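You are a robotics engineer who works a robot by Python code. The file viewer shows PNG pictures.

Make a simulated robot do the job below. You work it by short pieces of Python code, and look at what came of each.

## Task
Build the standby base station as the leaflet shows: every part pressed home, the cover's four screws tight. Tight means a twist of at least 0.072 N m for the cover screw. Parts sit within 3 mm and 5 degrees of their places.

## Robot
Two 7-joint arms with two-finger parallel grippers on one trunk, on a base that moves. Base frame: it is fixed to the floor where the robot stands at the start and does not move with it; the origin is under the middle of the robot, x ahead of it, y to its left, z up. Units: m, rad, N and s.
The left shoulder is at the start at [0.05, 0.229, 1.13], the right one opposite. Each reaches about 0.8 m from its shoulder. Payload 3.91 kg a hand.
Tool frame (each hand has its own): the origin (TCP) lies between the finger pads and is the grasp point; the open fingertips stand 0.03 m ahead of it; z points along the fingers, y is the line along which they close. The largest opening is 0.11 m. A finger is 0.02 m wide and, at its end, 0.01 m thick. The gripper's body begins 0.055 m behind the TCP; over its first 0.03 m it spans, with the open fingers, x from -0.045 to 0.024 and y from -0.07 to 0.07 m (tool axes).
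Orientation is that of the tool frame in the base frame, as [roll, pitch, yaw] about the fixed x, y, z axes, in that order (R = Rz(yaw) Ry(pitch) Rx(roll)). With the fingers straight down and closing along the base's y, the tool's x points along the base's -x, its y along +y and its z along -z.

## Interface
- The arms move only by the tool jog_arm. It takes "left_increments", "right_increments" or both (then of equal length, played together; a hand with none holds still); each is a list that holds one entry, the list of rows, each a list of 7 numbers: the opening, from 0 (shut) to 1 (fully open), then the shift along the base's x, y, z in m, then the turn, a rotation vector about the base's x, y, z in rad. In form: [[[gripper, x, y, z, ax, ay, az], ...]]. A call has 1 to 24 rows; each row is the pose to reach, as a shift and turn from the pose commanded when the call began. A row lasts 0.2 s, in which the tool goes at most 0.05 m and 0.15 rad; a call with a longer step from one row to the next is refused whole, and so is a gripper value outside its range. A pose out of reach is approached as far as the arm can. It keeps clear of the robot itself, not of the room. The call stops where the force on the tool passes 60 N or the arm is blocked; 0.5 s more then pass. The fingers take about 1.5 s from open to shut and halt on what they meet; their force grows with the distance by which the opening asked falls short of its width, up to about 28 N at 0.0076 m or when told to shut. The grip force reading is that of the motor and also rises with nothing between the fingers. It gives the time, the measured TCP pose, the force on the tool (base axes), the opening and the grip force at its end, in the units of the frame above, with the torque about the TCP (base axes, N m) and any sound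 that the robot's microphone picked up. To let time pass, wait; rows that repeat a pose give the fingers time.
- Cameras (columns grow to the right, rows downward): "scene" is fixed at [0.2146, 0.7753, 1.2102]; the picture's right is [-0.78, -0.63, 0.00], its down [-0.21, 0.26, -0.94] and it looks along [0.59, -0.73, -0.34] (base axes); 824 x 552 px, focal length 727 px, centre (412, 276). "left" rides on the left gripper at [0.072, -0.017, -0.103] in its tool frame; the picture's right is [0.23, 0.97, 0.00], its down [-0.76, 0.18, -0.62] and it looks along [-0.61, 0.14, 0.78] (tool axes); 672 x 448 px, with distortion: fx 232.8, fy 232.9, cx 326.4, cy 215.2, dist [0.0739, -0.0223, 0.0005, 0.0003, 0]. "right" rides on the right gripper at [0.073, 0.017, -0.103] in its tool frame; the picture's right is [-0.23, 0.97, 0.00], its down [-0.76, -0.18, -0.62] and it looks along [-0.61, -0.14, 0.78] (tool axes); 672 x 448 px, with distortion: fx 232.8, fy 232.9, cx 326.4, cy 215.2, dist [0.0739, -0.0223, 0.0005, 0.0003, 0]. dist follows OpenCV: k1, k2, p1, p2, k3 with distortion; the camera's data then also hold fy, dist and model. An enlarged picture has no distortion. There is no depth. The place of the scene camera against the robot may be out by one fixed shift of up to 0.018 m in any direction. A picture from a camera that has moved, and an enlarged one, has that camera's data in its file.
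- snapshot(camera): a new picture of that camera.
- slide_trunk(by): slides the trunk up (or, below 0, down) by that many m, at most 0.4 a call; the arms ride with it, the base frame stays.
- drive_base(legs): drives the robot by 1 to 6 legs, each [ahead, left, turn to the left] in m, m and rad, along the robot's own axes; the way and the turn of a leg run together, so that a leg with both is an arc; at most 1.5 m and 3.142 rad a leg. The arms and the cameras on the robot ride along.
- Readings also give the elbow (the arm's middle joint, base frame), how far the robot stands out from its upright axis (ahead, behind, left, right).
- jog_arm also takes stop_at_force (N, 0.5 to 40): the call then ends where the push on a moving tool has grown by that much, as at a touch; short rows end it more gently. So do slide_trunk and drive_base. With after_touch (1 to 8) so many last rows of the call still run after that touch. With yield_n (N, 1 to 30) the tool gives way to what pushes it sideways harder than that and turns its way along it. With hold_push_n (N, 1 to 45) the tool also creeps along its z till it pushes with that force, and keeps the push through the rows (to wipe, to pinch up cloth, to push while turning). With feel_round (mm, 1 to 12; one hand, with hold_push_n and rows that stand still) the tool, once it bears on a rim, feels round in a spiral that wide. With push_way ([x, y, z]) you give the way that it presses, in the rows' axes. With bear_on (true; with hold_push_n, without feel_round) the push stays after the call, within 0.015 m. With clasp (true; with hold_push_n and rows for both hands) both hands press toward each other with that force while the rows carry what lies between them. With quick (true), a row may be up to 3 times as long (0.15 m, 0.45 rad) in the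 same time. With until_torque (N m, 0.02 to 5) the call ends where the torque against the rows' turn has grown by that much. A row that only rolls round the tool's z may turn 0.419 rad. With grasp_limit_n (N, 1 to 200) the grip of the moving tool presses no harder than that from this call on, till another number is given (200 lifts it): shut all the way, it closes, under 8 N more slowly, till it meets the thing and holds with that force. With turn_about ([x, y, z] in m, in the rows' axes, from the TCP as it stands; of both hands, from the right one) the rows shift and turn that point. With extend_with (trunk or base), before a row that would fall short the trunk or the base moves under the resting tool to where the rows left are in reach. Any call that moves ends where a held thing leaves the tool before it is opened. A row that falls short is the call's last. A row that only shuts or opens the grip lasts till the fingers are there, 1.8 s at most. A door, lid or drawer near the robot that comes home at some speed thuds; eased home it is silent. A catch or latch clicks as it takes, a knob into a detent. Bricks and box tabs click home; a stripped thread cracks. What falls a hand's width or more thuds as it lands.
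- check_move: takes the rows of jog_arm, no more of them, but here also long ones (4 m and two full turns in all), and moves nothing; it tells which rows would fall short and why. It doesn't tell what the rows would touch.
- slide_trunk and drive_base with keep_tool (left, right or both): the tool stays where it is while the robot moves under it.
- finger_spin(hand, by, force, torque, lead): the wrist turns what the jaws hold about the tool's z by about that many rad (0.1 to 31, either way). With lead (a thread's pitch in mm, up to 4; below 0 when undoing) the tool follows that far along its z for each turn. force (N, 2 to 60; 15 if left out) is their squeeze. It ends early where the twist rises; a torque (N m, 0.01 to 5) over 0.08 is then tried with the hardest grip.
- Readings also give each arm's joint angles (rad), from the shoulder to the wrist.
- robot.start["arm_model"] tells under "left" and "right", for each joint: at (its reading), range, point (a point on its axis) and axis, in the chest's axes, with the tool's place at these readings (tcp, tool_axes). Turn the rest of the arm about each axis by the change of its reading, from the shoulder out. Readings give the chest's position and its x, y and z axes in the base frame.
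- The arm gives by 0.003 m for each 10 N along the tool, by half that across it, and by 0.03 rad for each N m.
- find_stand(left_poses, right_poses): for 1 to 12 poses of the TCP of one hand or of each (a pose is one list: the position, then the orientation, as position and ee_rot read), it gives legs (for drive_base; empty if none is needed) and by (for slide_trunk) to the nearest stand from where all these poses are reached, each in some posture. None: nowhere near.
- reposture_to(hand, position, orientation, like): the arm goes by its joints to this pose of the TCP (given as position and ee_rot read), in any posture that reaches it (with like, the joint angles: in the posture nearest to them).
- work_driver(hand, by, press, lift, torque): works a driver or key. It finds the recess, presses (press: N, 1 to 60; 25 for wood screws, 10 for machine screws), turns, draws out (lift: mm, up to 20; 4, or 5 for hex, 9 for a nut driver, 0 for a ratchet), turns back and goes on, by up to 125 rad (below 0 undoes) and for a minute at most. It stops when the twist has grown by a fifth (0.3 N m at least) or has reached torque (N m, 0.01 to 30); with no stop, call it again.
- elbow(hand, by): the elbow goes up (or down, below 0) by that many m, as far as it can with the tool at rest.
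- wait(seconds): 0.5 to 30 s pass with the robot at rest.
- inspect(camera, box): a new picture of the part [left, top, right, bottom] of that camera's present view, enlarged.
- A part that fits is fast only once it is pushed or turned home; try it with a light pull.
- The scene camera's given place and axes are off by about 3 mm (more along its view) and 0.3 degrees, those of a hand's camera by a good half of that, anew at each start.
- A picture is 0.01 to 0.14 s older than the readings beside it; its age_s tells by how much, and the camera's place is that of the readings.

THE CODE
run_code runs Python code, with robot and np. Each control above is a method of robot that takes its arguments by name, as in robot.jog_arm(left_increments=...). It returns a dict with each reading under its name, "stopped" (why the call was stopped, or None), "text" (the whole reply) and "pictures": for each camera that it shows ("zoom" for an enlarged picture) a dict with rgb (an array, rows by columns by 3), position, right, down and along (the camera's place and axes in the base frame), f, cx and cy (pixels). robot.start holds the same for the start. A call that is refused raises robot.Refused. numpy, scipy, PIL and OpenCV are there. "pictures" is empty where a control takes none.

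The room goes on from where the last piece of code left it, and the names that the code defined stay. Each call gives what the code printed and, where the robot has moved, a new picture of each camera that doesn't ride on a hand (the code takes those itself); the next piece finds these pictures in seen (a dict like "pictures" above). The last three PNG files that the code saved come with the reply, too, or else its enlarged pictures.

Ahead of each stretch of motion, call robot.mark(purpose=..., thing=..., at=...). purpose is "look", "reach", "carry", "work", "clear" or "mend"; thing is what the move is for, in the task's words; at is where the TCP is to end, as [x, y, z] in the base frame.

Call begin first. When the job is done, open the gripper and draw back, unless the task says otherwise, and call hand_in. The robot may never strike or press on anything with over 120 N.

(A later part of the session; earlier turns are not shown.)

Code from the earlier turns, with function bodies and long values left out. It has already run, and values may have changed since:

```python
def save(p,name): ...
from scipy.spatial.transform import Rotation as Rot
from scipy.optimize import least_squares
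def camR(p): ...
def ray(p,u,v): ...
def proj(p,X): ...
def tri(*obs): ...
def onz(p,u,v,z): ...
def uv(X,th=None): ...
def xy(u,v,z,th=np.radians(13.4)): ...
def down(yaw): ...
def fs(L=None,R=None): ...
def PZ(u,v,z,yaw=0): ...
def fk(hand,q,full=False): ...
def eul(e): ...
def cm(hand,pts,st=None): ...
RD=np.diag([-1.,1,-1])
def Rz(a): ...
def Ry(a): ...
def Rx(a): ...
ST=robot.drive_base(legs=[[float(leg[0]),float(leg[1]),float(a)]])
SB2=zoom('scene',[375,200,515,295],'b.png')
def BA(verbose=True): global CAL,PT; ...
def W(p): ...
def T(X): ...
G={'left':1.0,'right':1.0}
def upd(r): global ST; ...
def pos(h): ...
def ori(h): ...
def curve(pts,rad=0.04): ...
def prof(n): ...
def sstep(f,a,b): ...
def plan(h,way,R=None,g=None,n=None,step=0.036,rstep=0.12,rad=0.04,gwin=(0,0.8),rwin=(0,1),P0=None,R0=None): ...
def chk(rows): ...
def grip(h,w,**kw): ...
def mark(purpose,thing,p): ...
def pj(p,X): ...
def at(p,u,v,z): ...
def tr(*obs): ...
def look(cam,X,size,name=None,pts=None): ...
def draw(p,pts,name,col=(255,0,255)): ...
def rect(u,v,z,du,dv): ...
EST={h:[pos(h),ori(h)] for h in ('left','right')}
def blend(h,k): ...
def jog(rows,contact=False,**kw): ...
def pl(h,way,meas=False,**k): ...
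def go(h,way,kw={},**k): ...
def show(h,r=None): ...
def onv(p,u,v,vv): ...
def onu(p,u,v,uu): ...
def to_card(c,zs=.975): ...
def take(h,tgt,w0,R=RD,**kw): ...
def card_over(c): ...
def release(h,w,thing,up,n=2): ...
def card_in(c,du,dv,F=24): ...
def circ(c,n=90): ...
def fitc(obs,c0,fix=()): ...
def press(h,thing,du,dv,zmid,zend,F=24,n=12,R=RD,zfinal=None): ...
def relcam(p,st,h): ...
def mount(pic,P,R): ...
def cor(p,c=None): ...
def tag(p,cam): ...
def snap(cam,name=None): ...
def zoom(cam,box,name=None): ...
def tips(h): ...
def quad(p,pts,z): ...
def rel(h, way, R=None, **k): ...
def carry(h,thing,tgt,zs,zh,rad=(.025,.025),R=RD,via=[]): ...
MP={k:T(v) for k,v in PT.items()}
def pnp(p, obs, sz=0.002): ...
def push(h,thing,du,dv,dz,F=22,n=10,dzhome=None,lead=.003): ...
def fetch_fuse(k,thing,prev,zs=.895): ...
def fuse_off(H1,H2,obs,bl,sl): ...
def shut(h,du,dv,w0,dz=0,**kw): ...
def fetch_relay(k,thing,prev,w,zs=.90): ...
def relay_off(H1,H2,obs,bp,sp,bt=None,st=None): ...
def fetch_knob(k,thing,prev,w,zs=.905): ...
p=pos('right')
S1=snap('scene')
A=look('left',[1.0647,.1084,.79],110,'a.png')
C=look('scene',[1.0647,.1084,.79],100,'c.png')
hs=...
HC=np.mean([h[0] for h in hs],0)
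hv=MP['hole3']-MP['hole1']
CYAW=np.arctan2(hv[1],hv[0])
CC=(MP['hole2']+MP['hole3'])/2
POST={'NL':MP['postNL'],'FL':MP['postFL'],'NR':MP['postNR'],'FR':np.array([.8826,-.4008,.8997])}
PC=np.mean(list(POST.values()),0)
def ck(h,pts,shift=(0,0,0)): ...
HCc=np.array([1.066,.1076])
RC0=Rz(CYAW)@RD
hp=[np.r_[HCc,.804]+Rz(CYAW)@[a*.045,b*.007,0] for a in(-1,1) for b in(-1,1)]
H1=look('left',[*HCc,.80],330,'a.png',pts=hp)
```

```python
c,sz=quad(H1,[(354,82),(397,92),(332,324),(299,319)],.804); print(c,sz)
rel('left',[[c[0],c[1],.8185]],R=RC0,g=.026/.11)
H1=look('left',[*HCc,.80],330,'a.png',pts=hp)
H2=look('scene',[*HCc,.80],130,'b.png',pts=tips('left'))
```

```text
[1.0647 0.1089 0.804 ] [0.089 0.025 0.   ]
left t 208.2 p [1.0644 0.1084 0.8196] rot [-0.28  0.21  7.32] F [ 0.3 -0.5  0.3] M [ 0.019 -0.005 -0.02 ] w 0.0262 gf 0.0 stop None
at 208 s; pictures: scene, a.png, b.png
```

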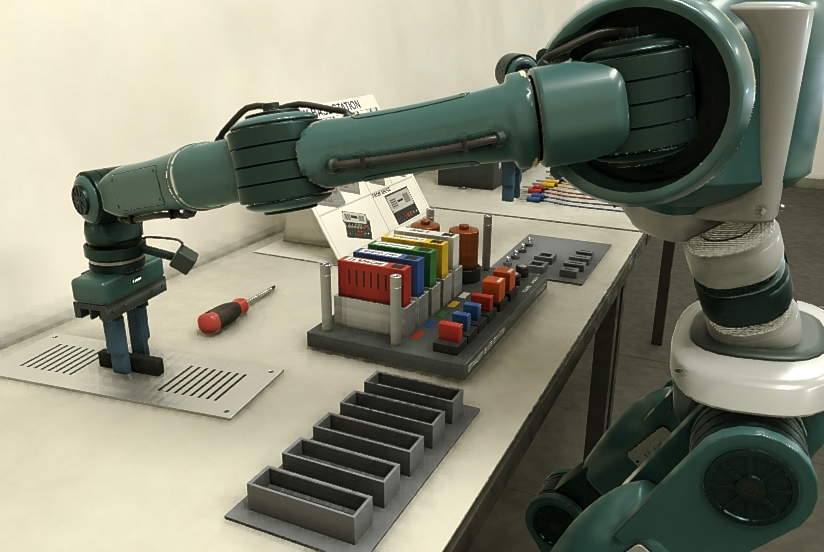

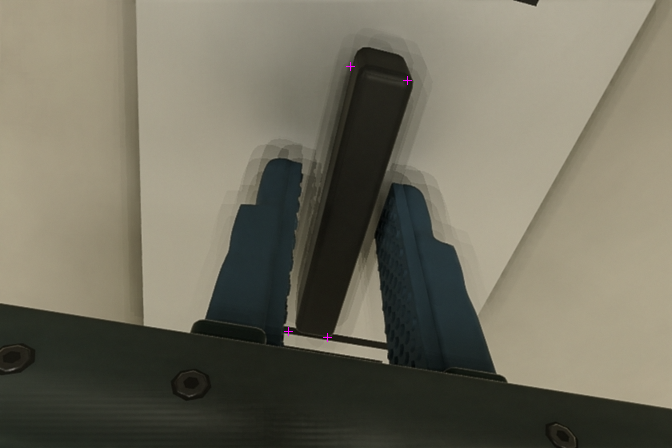

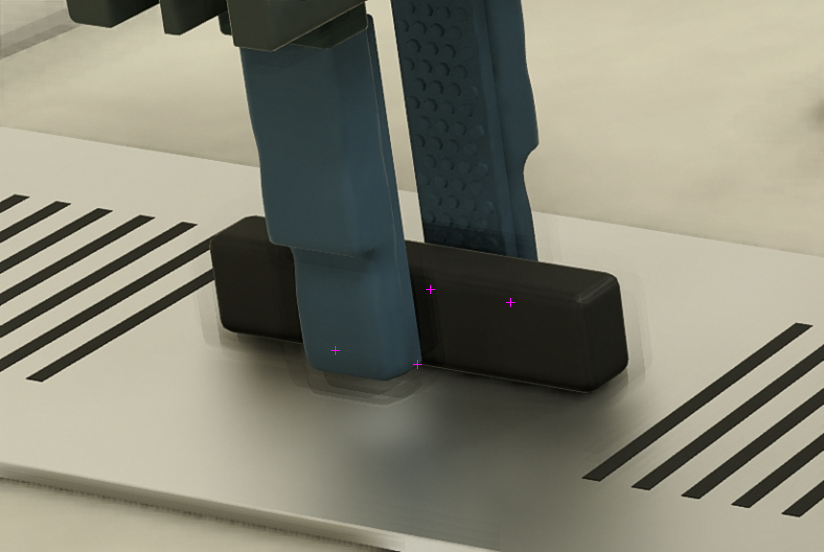

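```python
shut('left',0,.0005,.021,dz=-.0012); assert .011<ST['left_gripper_width']<.017
PG,RG=pos('left').copy(),ori('left').copy()
mark('carry','cover',[PC[0],PC[1],.937])
p=EST['left'][0]
go('left',[[p[0],p[1],.87],[p[0]-.02,p[1]-.005,.965]],step=.028,rad=.03)
HOLES=[CC+Rz(CYAW)@[a*.168,b*.0519,0] for a in(-1,1) for b in(-1,1)]
def holes(): return [pos('left')+ori('left')@RG.T@(h-PG) for h in HOLES]
H2=look('scene',pos('left')-[0,0,.03],330,'b.png',pts=holes())
```

```text
left t 208.9 p [1.0627 0.109  0.8197] rot [-0.12 -0.41  7.37] F [0.2 0.4 0.9] M [-0.005 -0.019  0.02 ] w 0.0138 gf 28.6 stop None
left t 210.8 p [1.0429 0.1049 0.9661] rot [-0.03 -0.12  7.37] F [-0.2  0.3 -4.6] M [-0.014 -0.017  0.02 ] w 0.0137 gf 27.8 stop None
at 211 s; pictures: scene, b.png
```

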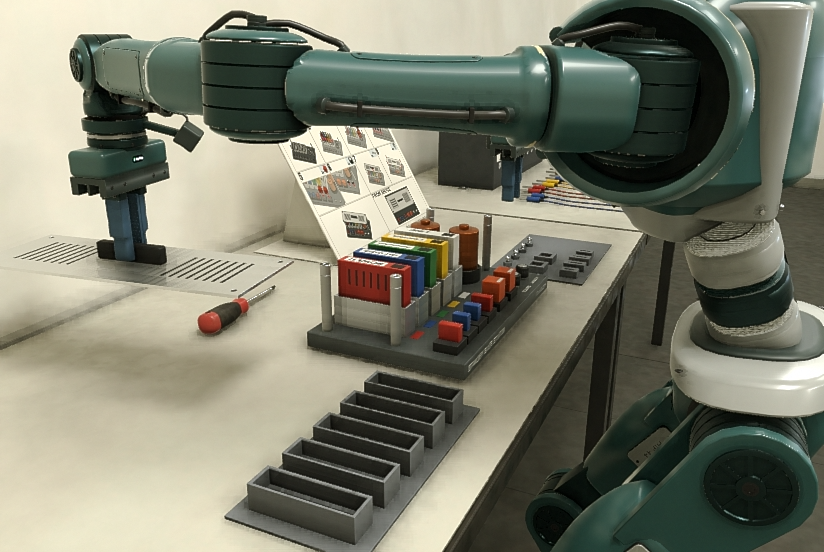

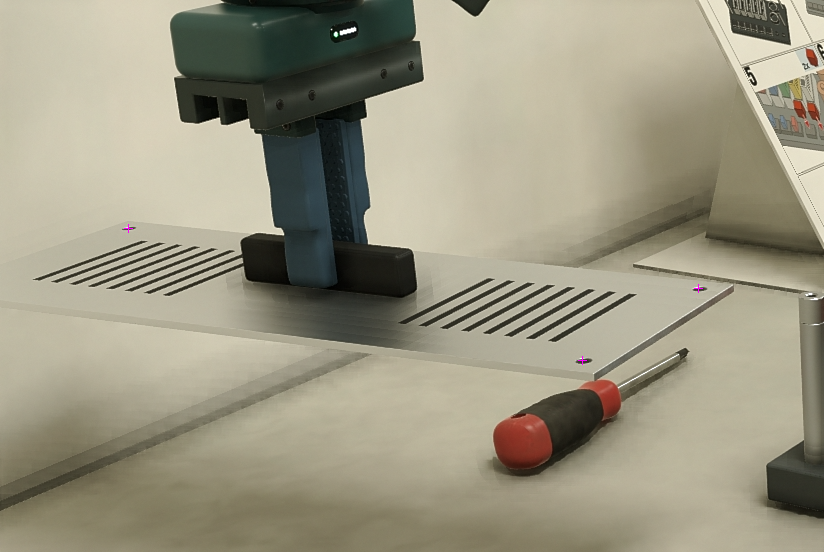

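```python
RP=Rz(np.pi/2)@RD
off=(Rz(np.pi/2-CYAW)@(PG-CC)); print(off)
go('left',[[PC[0]+off[0],PC[1]+off[1],.966],[PC[0]+off[0],PC[1]+off[1],.9445]],R=RP,rad=.015,step=.026,rstep=.1,rwin=(0,.9))
print(ST['left_joint angles']); print(holes())
H2=look('scene',[.831,-.0653,.903],110,'a.png',pts=holes()+list(POST.values()))
H3=look('scene',[.831,-.401,.903],110,'b.png',pts=holes()+list(POST.values()))
H1=look('right',[.815,-.401,.903],200,'c.png',pts=holes()+list(POST.values()))
```

```text
[-0.0008 -0.0018  0.0355]
left t 215.4 p [ 0.8304 -0.2373  0.9439] rot [ 0.3   0.3  89.88] F [ 0.9  0.2 -4.8] M [0. 0. 0.] w 0.0137 gf 28.3 stop None
[1.655, 0.058, -1.681, 1.602, -1.485, 1.463, -0.038]
[array([ 0.8829, -0.4037,  0.9091]), array([ 0.7791, -0.4037,  0.9101]), array([ 0.8828, -0.0677,  0.9068]), array([ 0.779 , -0.0678,  0.9077])]
at 215 s; pictures: scene, a.png, b.png, c.png
```

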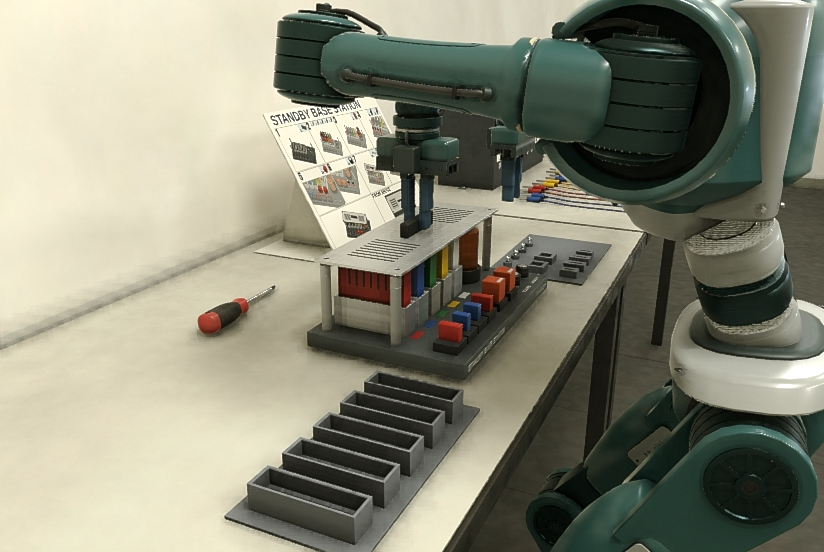

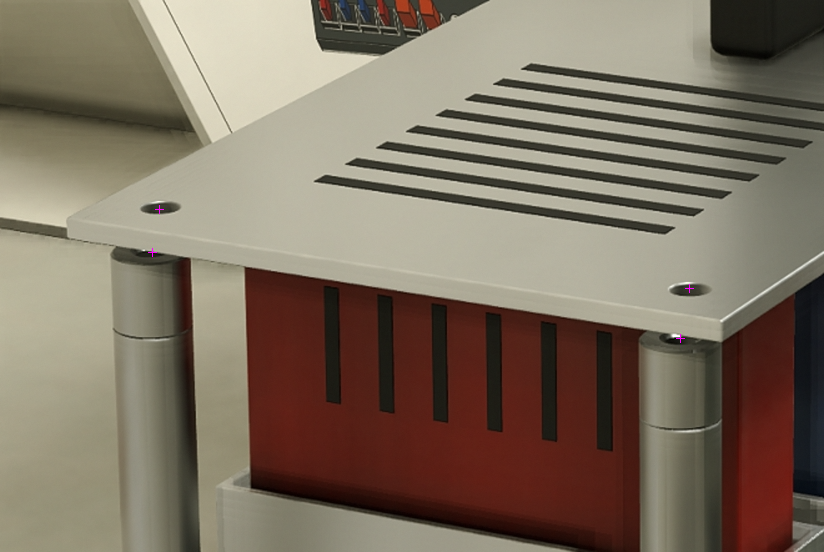

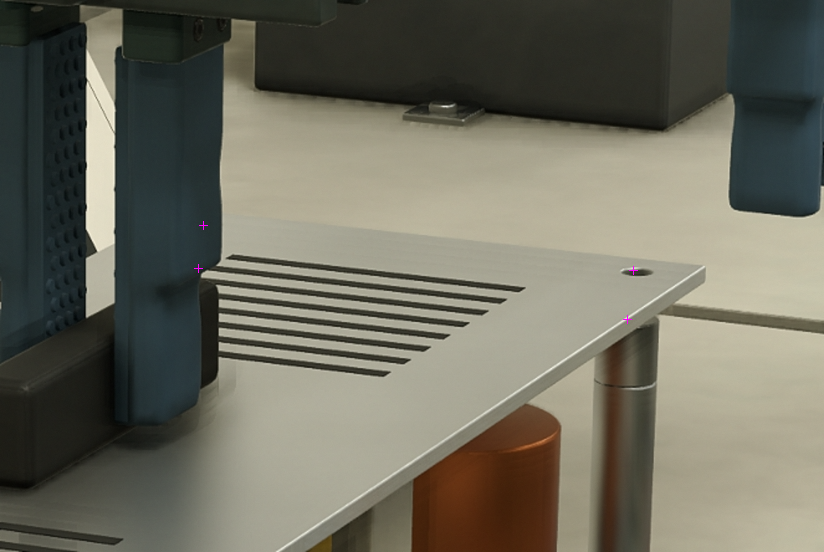

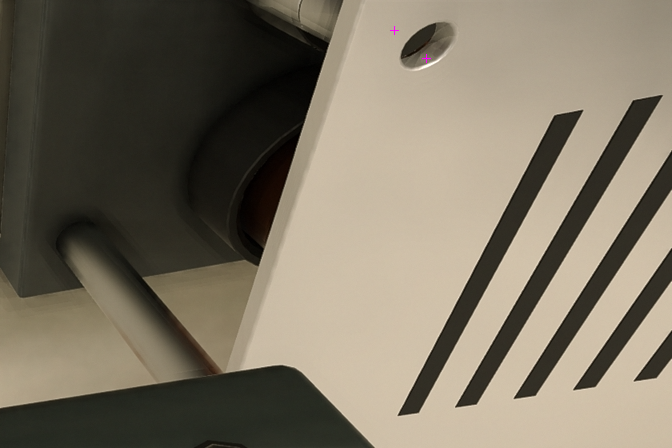

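```python
H4=look('right',[.745,-.39,.86],260,'a.png',pts=holes()+[[.711,-.3853,.828],[.711,-.3413,.828],MP['screw1']])
H5=look('right',[.775,-.403,.895],90,'b.png')
H6=snap('right','c.png')
```

```text
at 215 s; pictures: a.png, b.png, c.png
```

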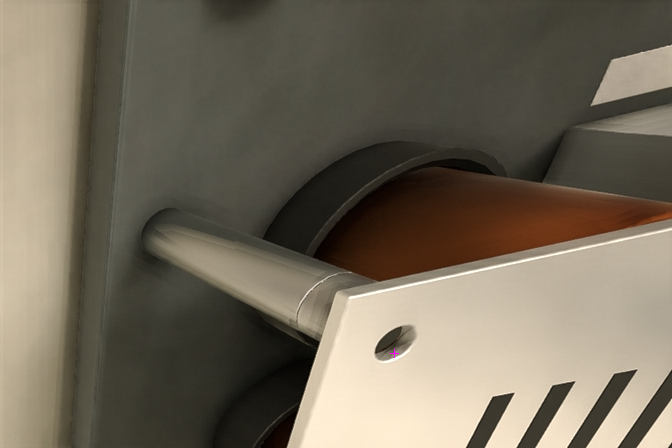

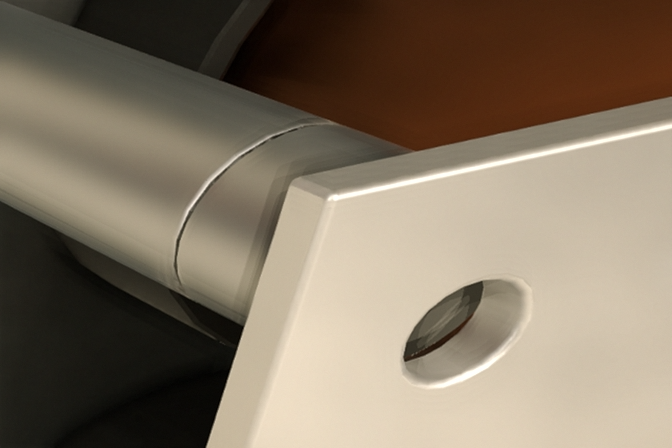

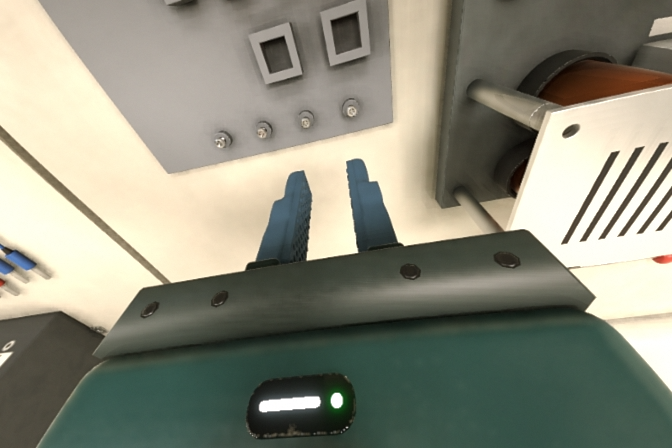

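```python
ring=fitc([(SB2,[(635.5,140),(660,146),(684.5,141)]),(H3,[(594,381),(625,388),(656,383)])],[*POST['NR'][:2],.888,.007],fix=(1,)); print(ring)
rz,rr=ring[0][2:]
w=fitc([(H5,[(175,262),(190,207),(250,149),(320,123),(215,177)])],[*POST['NR'][:2],rz,rr],fix=(2,3)); print(w)
HS3=look('right',[.7736,-.57,.80],170,'a.png',pts=[MP['screw1'],MP['screw3'],MP['screw4']])
```

```text
(array([ 0.7789, -0.4011,  0.8857,  0.0071]), array([-0.1,  0.4,  0.2,  0.1, -0.2, -0.3]))
(array([ 0.7778, -0.4003,  0.8857,  0.0071]), array([-1.4,  1.5, -0.3, -0.8,  0.4]))
at 215 s; pictures: a.png
```

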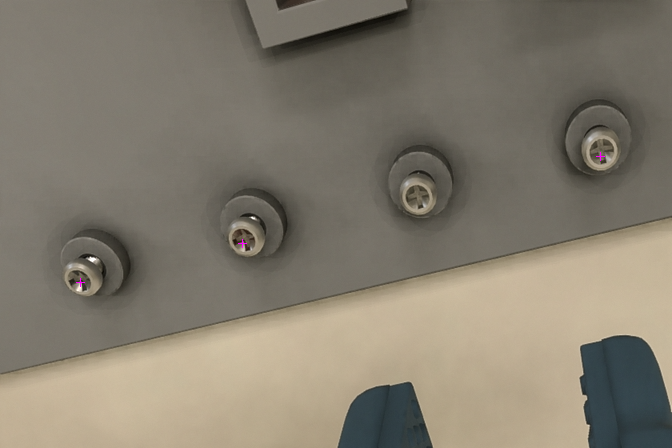

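```python
def conv(p,q,uv_):  # pixel of picture p -> pixel in picture q (same camera pose)
    o,d=ray(cor(p),*uv_); return tuple(proj(cor(q),o+d))
q=pnp(H5,[([*POST['NR'][:2],rz],tuple(pj(H5,w[0][:3]))),('screw1',conv(HS3,H5,(602,152))),('screw3',conv(HS3,H5,(245,240))),('screw4',conv(HS3,H5,(81,279)))])
print('NR hole',tr((q,468,333),(H3,637,272)))
HL={'FL':[.0519,.168],'NL':[-.0519,.168],'NR':[-.0519,-.168],'FR':[.0519,-.168]}
def cover_fit(obs,z=None):
    def P(x,k): return x[:3]+Rot.from_rotvec(x[3:]).as_matrix()@np.r_[HL[k],0]
    def res(x):
        r=[pj(p,P(x,k))-np.array(px) for p,k,px in obs]
        ex=[x[4]/.003,x[3]/.005] if z is None else [x[4]/.0002,x[3]/.0002,(x[2]-z)/.00005]
        return np.r_[np.concatenate(r),ex]
    s=least_squares(res,np.r_[PC[:2],.908,0,0,0],x_scale=1e-3); x=s.x
    print('centre',x[:3],'rot',np.degrees(x[3:]),'res',np.round(s.fun,1))
    for k in HL: print(k,(P(x,k)-POST[k])*1000)
    return x
x=cover_fit([(H2,'FL',(161,207.5)),(H2,'NL',(690,289.5)),(H3,'NR',(637,272)),(q,'NR',(468,333))])
```

```text
pnp shift [ 1.0125 -0.9235 -0.0079] [ 0.031   0.1407 -0.1142] res [-0.4  0.5  2.  -0.9 -2.4 -0.7  0.9  1. ]
NR hole (array([ 0.7785, -0.4046,  0.9096]), array([0.0002, 0.0002]))
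centre [ 0.8308 -0.2366  0.9083] rot [-0.4224  0.1613 -0.0891] res [-0.2 -0.5  0.2  0.4 -1.2 -0.7 -0.1 -0.4  0.9 -1.5]
FL [ 0.0089 -3.4151  7.258 ]
NL [-0.371  -3.139   7.6604]
NR [-0.4322 -3.3672 10.1863]
FR [-0.1951 -3.8737  9.7062]
at 215 s; pictures: none, as the robot has not moved
```

```python
p=pos('left'); Rn=Rot.from_rotvec(np.radians([.40,0,.09])).as_matrix()@EST['left'][1]
d=np.array([.0002,.0032,0])
rel('left',[p+d+[0,0,-.0015],p+d+[0,0,-.010]],R=Rn,n=10,rad=.001,rwin=(0,.35),kw=dict(stop_at_force=4))
print(pos('left')-p)
H2=look('scene',[.831,-.0653,.903],110,'a.png',pts=[v+[0,0,.003] for v in POST.values()])
H3=look('scene',[.80,-.401,.903],70,'b.png',pts=[v+[0,0,.003] for v in POST.values()])
H5=look('right',[.775,-.403,.895],90,'c.png')
```

```text
left t 217.6 p [ 0.8312 -0.2324  0.9386] rot [ 0.43 -0.11 90.51] F [ 0.  -0.4 -5.3] M [ 0.007 -0.012 -0.01 ] w 0.0137 gf 28.6 stop stopped in row 9 (left hand): the force on the tool changed by as much as was asked; the commanded pose now lies on the row's line, as far along as the tool got
    stopped in row 9 (left hand): the force on the tool changed by as much as was asked; the commanded pose now lies on the row's line, as far along as the tool got
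[ 0.0007  0.0049 -0.0053]
at 218 s; pictures: scene, a.png, b.png, c.png
```

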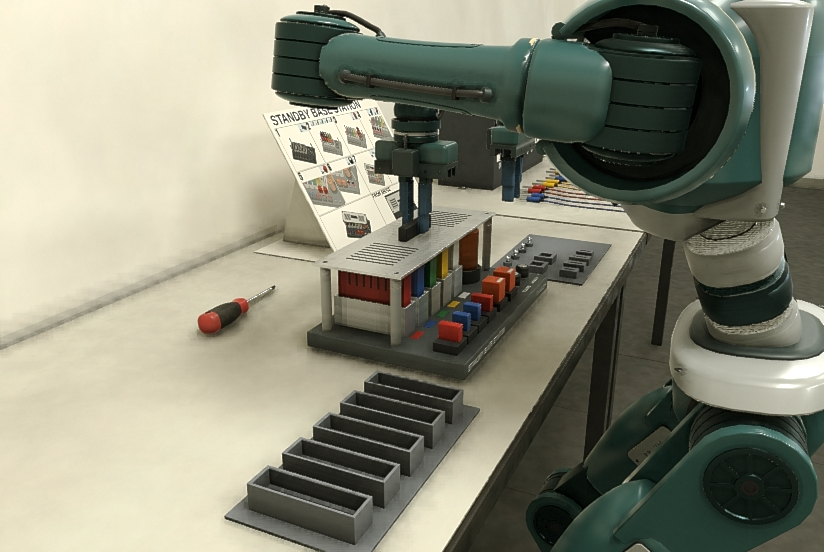

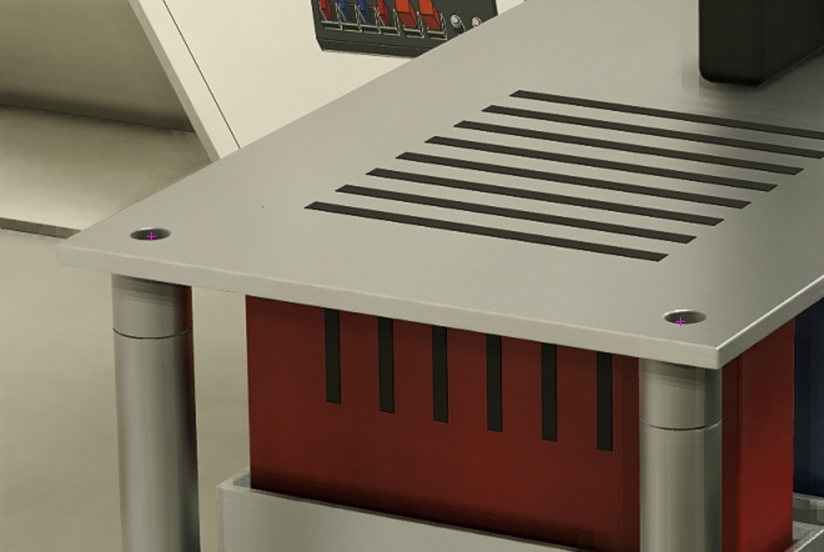

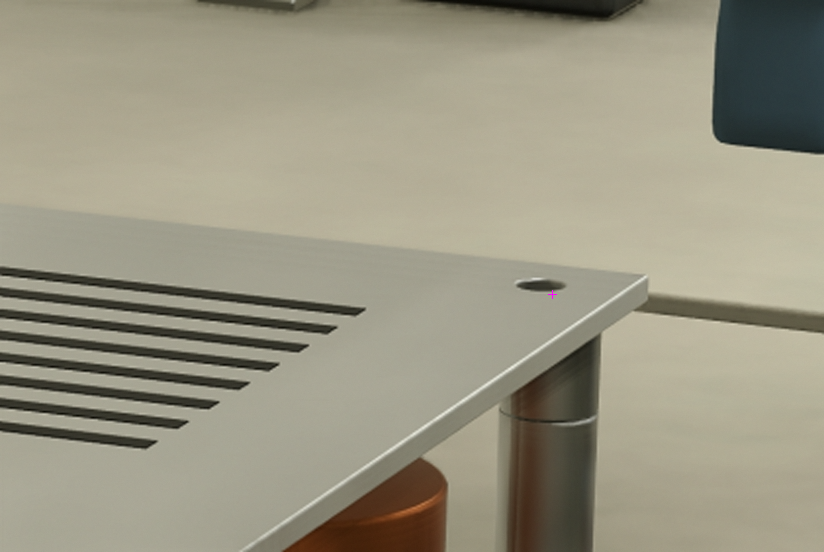

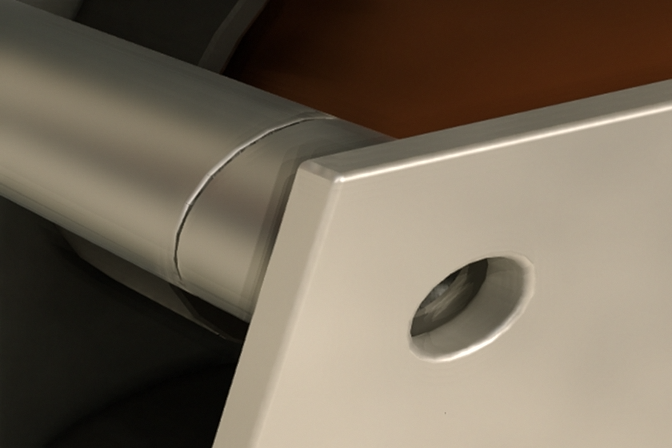

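```python
def right_ref(H5,pts):
    w=fitc([(H5,pts)],[*POST['NR'][:2],rz,rr],fix=(2,3)); print(w)
    HS3=look('right',[.7736,-.57,.80],170,'a.png',pts=[MP['screw1'],MP['screw3'],MP['screw4']]); return w,HS3
w,HS3=right_ref(H5,[(175,257),(190,202),(250,144),(320,118),(215,172)])
qq=dict(H5); qq['tool']=q['tool']; print(fitc([(qq,[(175,257),(190,202),(250,144),(320,118),(215,172)])],[*POST['NR'][:2],rz,rr],fix=(2,3)))
print('NR hole',tr((qq,472,307),(H3,540,285)))
x=cover_fit([(H2,'FL',(150.5,234)),(H2,'NL',(685.5,318)),(H3,'NR',(540,285)),(qq,'NR',(472,307))])
```

```text
(array([ 0.7779, -0.4003,  0.8857,  0.0071]), array([-1.3,  1.5, -0.3, -0.8,  0.4]))
(array([ 0.7792, -0.401 ,  0.8857,  0.0071]), array([-1.3,  1.5, -0.3, -0.8,  0.4]))
NR hole (array([ 0.7804, -0.3997,  0.904 ]), array([0.0001, 0.0001]))
centre [ 0.8309 -0.2313  0.904 ] rot [-0.0256  0.0268  0.4735] res [ 0.4 -0.1 -0.3  0.1 -0.9 -0.7 -0.2 -0.5  0.2 -0.1]
FL [-1.4585  2.3907  4.2082]
NL [-1.8354  1.6463  4.3677]
NR [1.3997 1.4201 4.5653]
FR [1.6338 1.934  4.328 ]
at 218 s; pictures: a.png
```

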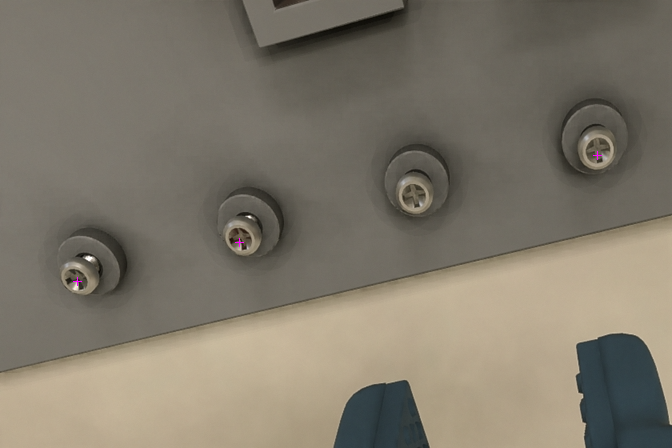

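```python
def nudge(h,d,rv=(0,0,0),n=5,**kw):
    rows=[[G[h]]+[float(x) for x in W(np.array(d)*f)]+[float(x) for x in W(np.radians(rv)*f)] for f in prof(n)]
    return jog({h:rows},contact=True,**kw)
nudge('left',[.0001,-.0017,0],[0,0,-.42])
def cover_pics():
    a=look('scene',[.831,-.0653,.903],110,'a.png',pts=[v+[0,0,.003] for v in POST.values()])
    b=look('scene',[.80,-.401,.903],70,'b.png',pts=[v+[0,0,.003] for v in POST.values()])
    c=look('right',[.775,-.403,.895],90,'c.png'); return a,b,c
H2,H3,H5=cover_pics()
```

```text
left t 218.9 p [ 0.8303 -0.2354  0.9391] rot [ 0.34 -0.2  89.94] F [ 0.9 -0.8 -5.3] M [ 0.017 -0.014  0.04 ] w 0.0137 gf 27.7 stop None
at 219 s; pictures: scene, a.png, b.png, c.png
```

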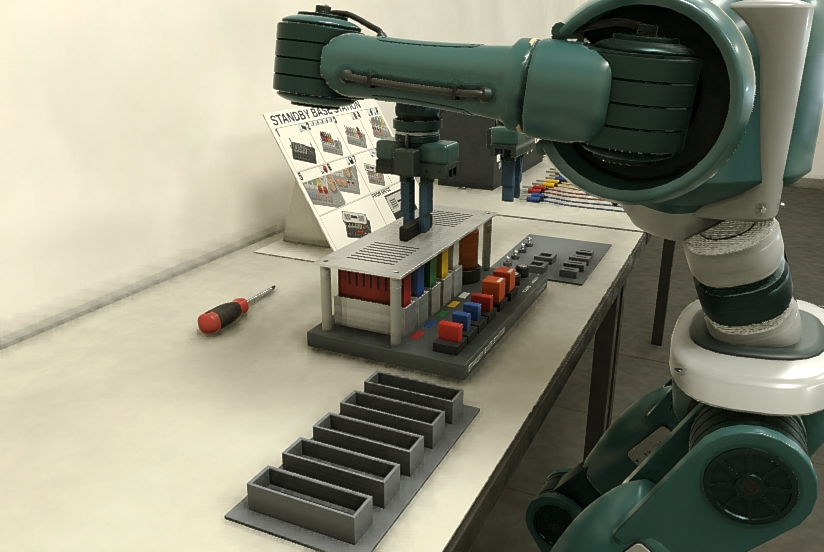

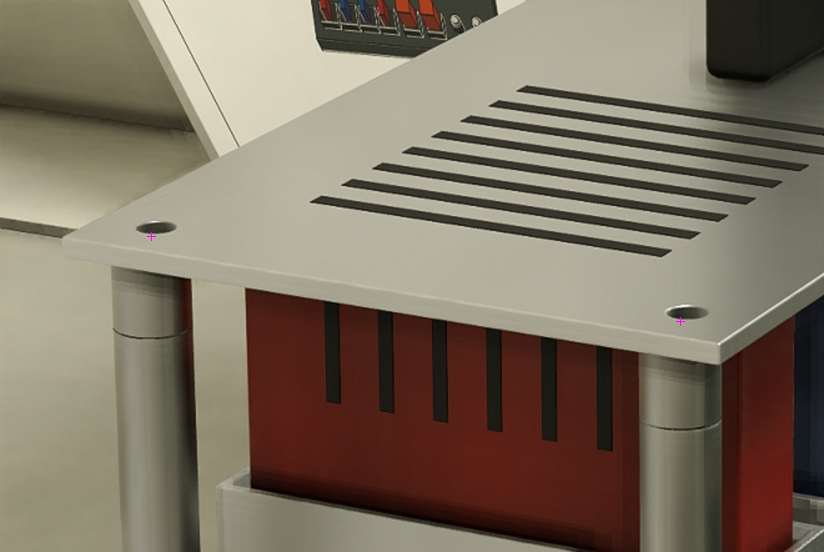

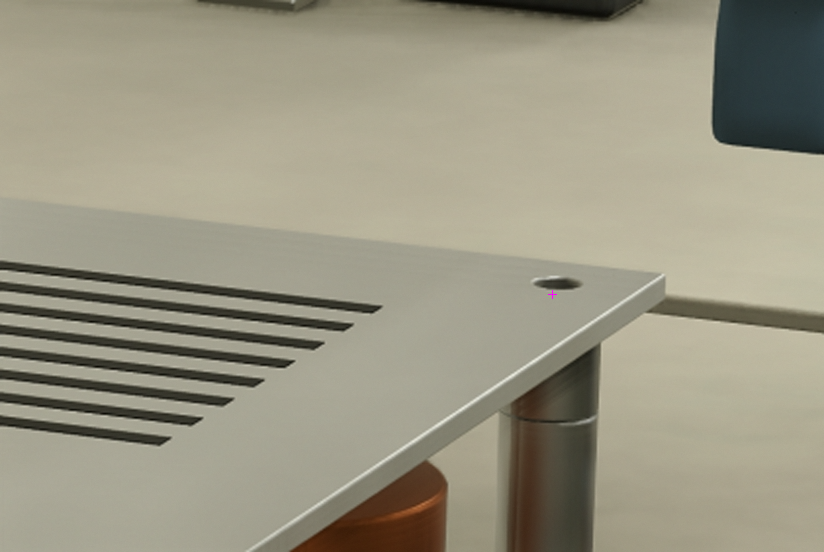

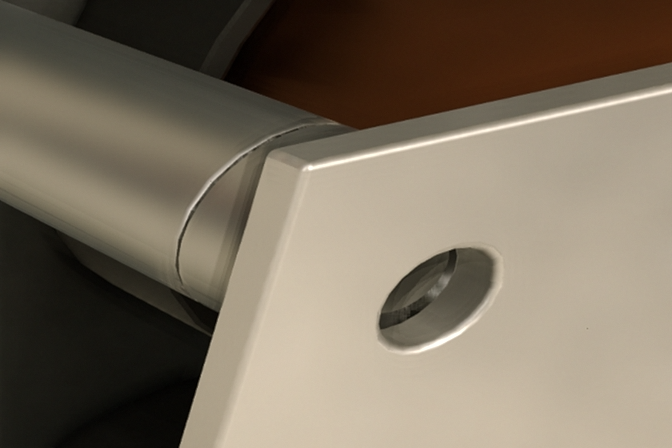

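```python
qq=dict(H5); qq['tool']=q['tool']; print(fitc([(qq,[(177,262),(192,205),(252,147),(321,121),(217,175)])],[*POST['NR'][:2],rz,rr],fix=(2,3)))
x=cover_fit([(H2,'FL',(156,227.5)),(H2,'NL',(687.5,312.5)),(H3,'NR',(556.5,283)),(qq,'NR',(440,301))])
print('thickness',onv(H2,719,347,-.0553)-onv(H2,719,365,-.0553))
```

```text
(array([ 0.7789, -0.401 ,  0.8857,  0.0071]), array([-1.3,  1.5, -0.3, -0.8,  0.4]))
centre [ 0.8306 -0.2342  0.904 ] rot [0.0043 0.0097 0.0633] res [ 0.4 -0.  -0.3  0.  -1.1 -0.7 -0.2 -0.6  0.1  0. ]
FL [-0.582  -0.8273  4.3235]
NL [-0.9623 -0.8285  4.4518]
NR [-0.133  -1.066   4.4747]
FR [ 0.1047 -1.2953  4.2687]
thickness [-0.      0.      0.0031]
at 219 s; pictures: none, as the robot has not moved
```

```python
nudge('left',[.0003,.0006,-.0030],n=5)
H2,H3,H5=cover_pics()
```

```text
left t 219.9 p [ 0.83   -0.2348  0.9386] rot [ 0.15 -0.3  90.  ] F [ 0.6 -2.2  1.7] M [ 0.152  0.077 -0.05 ] w 0.0137 gf 27.9 stop None
at 220 s; pictures: scene, a.png, b.png, c.png
```

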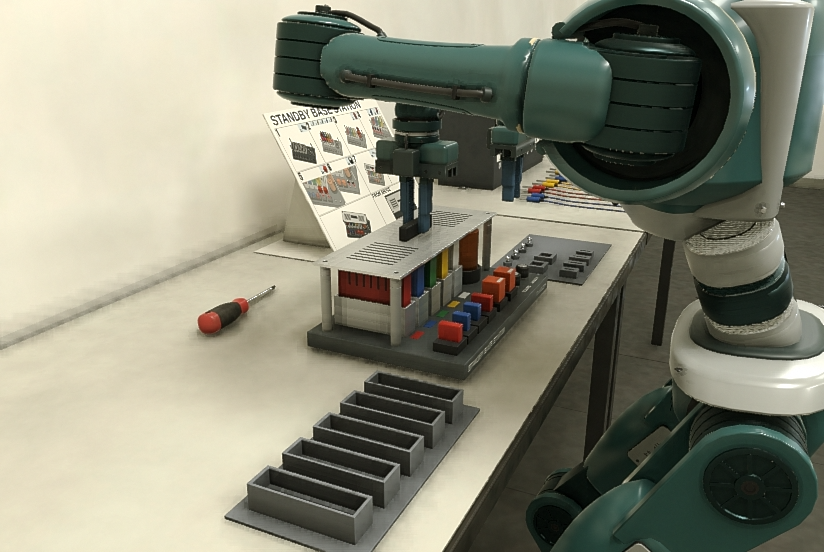

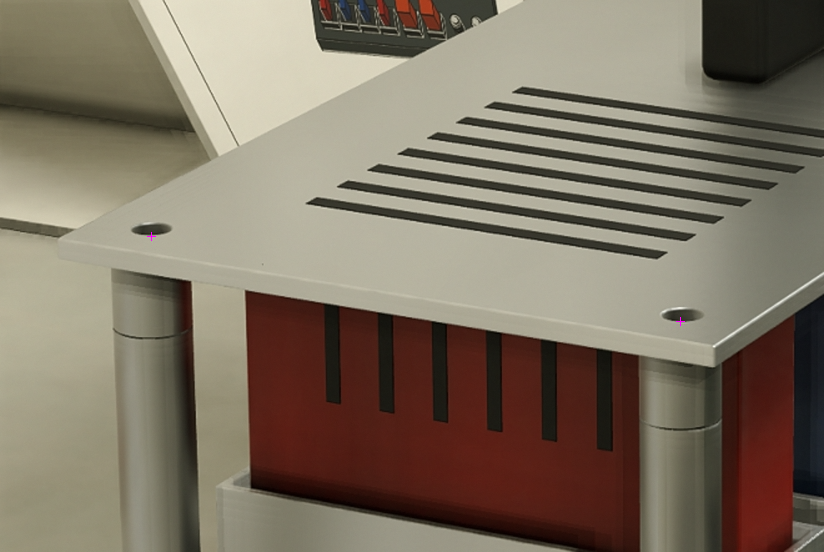

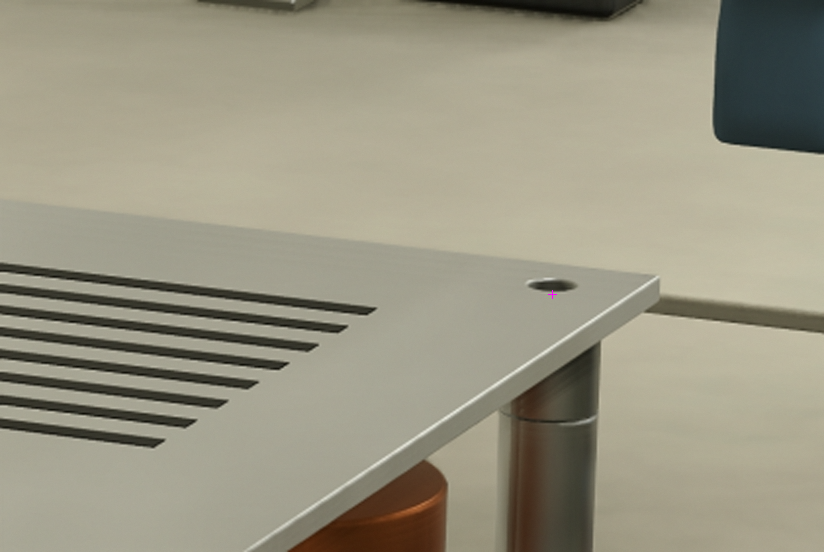

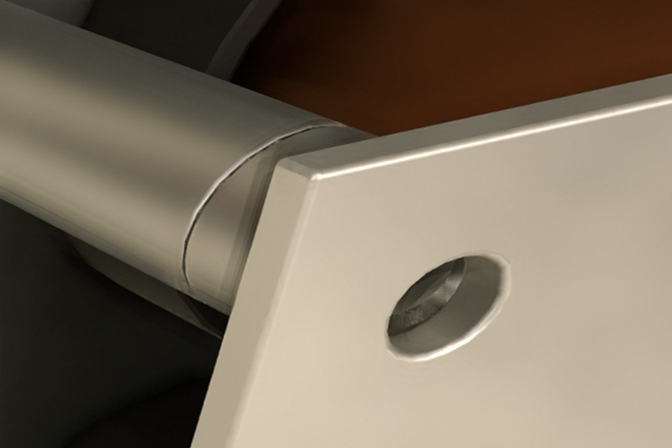

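```python
qq=dict(H5); qq['tool']=q['tool']; print(fitc([(qq,[(183,264),(198,207),(258,149),(327,123),(223,177)])],[*POST['NR'][:2],rz,rr],fix=(2,3)))
x=cover_fit([(H2,'FL',(152,229)),(H2,'NL',(683,314.5)),(H3,'NR',(551.5,285.5)),(qq,'NR',(449,306.5))])
A=look('scene',[.772,-.058,.899],36,'a.png',pts=[[.7795,-.0654,.8996]]+list(circ([.7795,-.0654,.8996,.0071],12)))
B=look('scene',[.772,-.401,.899],36,'b.png',pts=list(circ([.779,-.4011,.8996,.0071],12)))
print('thickness',onv(A,0,0,-.0553)-onv(A,0,100,-.0553))
```

```text
(array([ 0.779 , -0.401 ,  0.8857,  0.0071]), array([-1.3,  1.5, -0.3, -0.8,  0.4]))
centre [ 0.8312 -0.2336  0.9037] rot [ 0.0048 -0.0153  0.0696] res [ 0.2  0.  -0.1 -0.  -1.4 -1.  -0.3 -0.8 -0.1  0. ]
FL [-0.0264 -0.3098  4.101 ]
NL [-0.4068 -0.3224  4.1841]
NR [ 0.4596 -0.5599  4.2041]
FR [ 0.6972 -0.7778  4.0433]
thickness [-0.0001  0.      0.0083]
at 220 s; pictures: a.png, b.png
```

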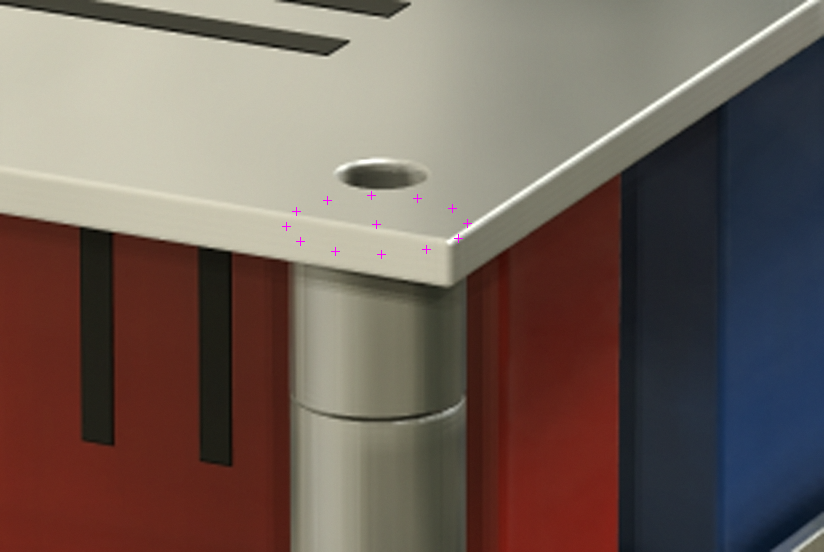

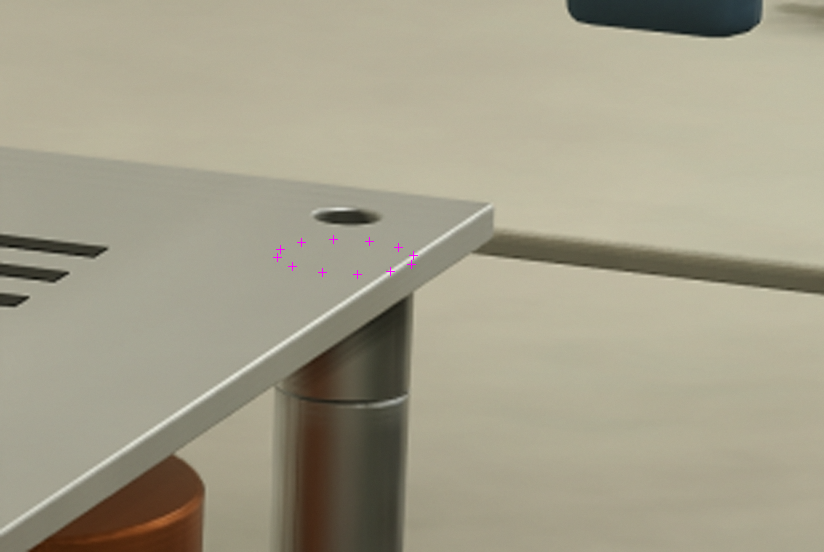

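```python
release('left',.032,'cover',1.0)
p=pos('left'); mark('clear','cover',[.95,.16,1.09])
go('left',[[p[0],p[1],1.02],[.95,.16,1.09]],R=RD,g=.045/.11,gwin=(.3,.8),rwin=(.17,1),rad=.04,step=.04)
H2,H3,H5=cover_pics()
```

```text
left t 221.3 p [ 0.8301 -0.2348  0.9387] rot [ 0.15 -0.3  90.  ] F [ 0.1 -0.8 -0.4] M [-0.005  0.022  0.01 ] w 0.0317 gf 0.2 stop None
left t 225.8 p [0.9517 0.1612 1.0869] rot [0.03 0.17 0.16] F [ 0.5  0.9 -0.8] M [-0.007  0.012  0.   ] w 0.0448 gf 0.0 stop None
at 226 s; pictures: scene, a.png, b.png, c.png
```

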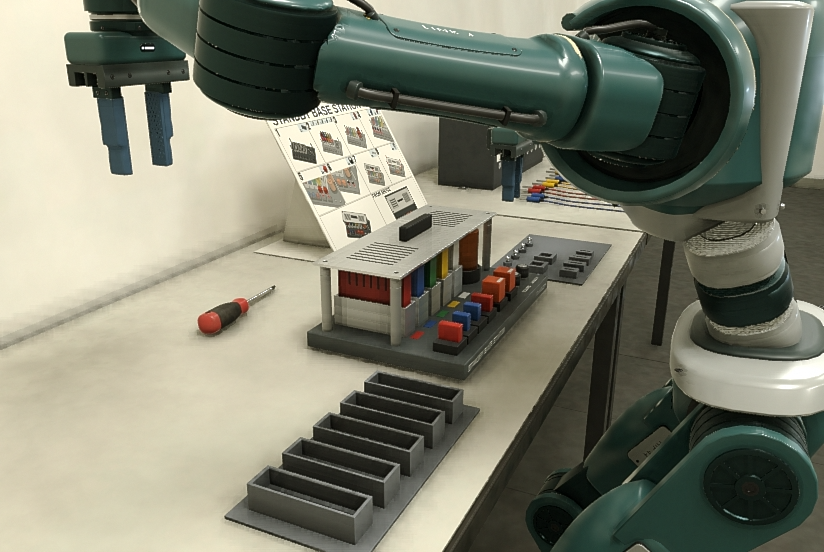

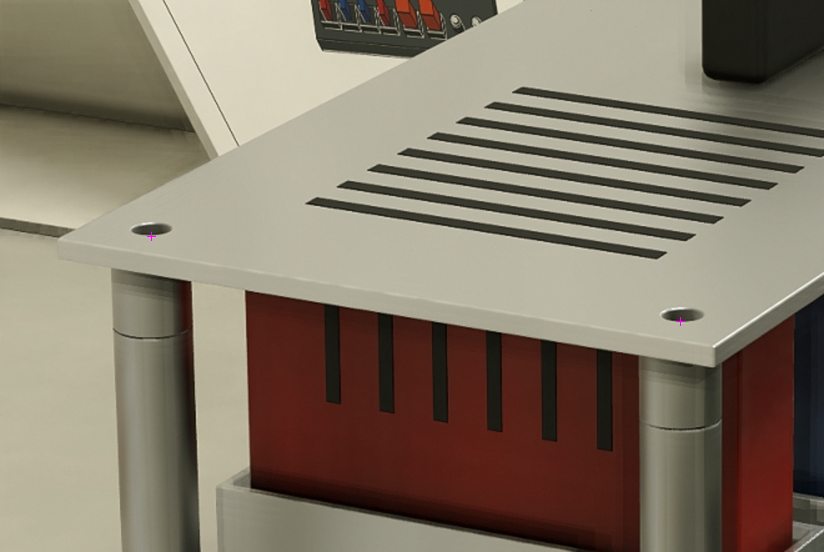

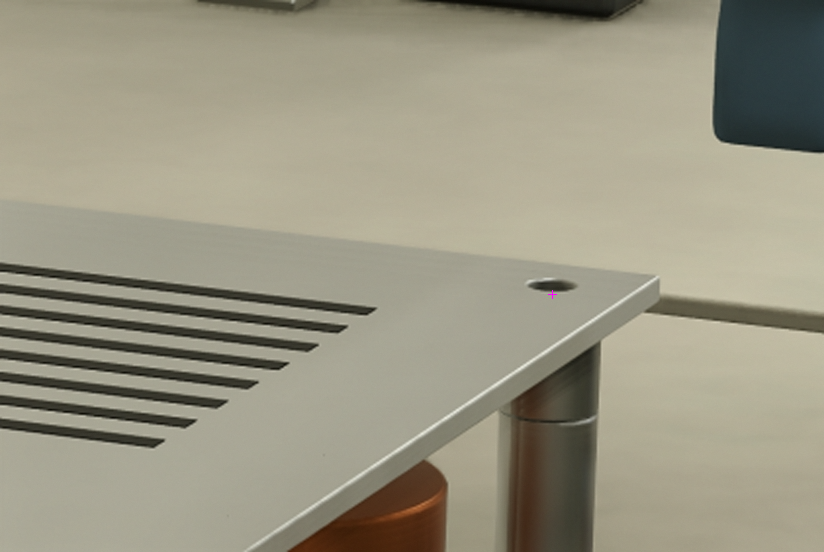

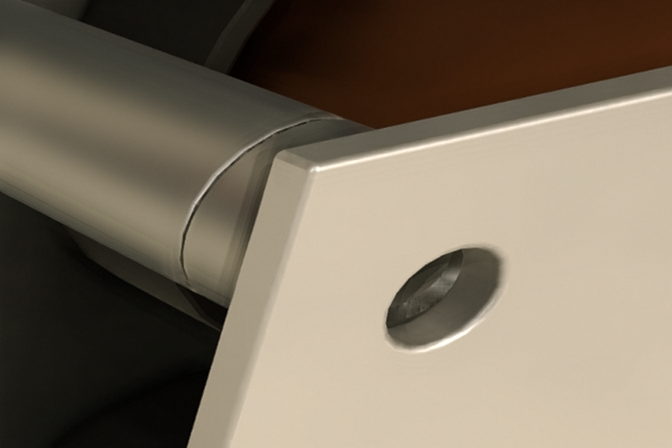

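```python
SCR={1:np.array([.7734,-.5042]),2:np.array([.7736,-.5494]),3:np.array([.7737,-.5947]),4:np.array([.7737,-.6393])}
A=look('scene',[*SCR[1],.793],24,'a.png')
B=look('right',[*SCR[1],.797],50,'b.png')
print(A['f'],onv(A,412,100,SCR[1][1])-onv(A,412,200,SCR[1][1]),onv(A,412,100,SCR[1][1])-onv(A,512,100,SCR[1][1]))
```

```text
11631.1 [0.0006 0.     0.0117] [ 0.0117  0.     -0.0016]
at 226 s; pictures: a.png, b.png
```

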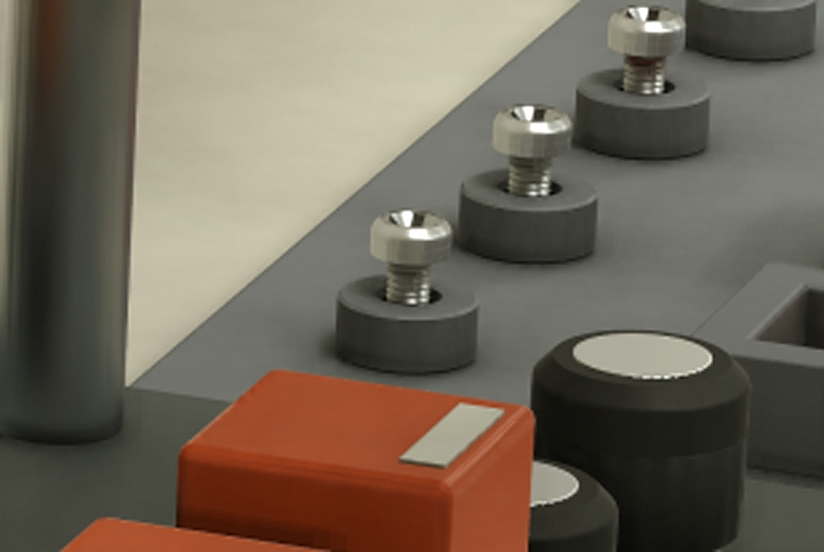

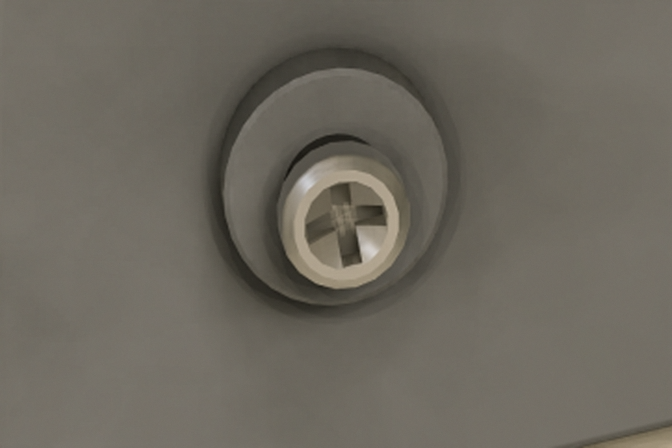

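```python
print(at(B,345,229,.7999))
mark('reach','cover screw',[*SCR[1],.8243])
go('right',[[*SCR[1],.875],[*SCR[1],.838]],R=RD,g=.020/.11,rad=.03,step=.025)
print(ST['right_joint angles'])
H1=look('right',[*SCR[1],.80],110,'a.png',pts=[[*SCR[1],.7999]]+tips('right'))
H2=look('scene',[*SCR[1],.803],36,'b.png',pts=tips('right'))
```

```text
[ 0.7728 -0.5038  0.7999]
right t 227.4 p [ 0.7742 -0.5029  0.8369] rot [-0.03  0.11 -0.02] F [-0.8  0.2  0.5] M [ 0.002  0.01  -0.04 ] w 0.0202 gf 0.0 stop None
[1.045, 1.395, -1.414, 2.162, -1.85, 1.326, -2.344]
at 227 s; pictures: scene, a.png, b.png
```

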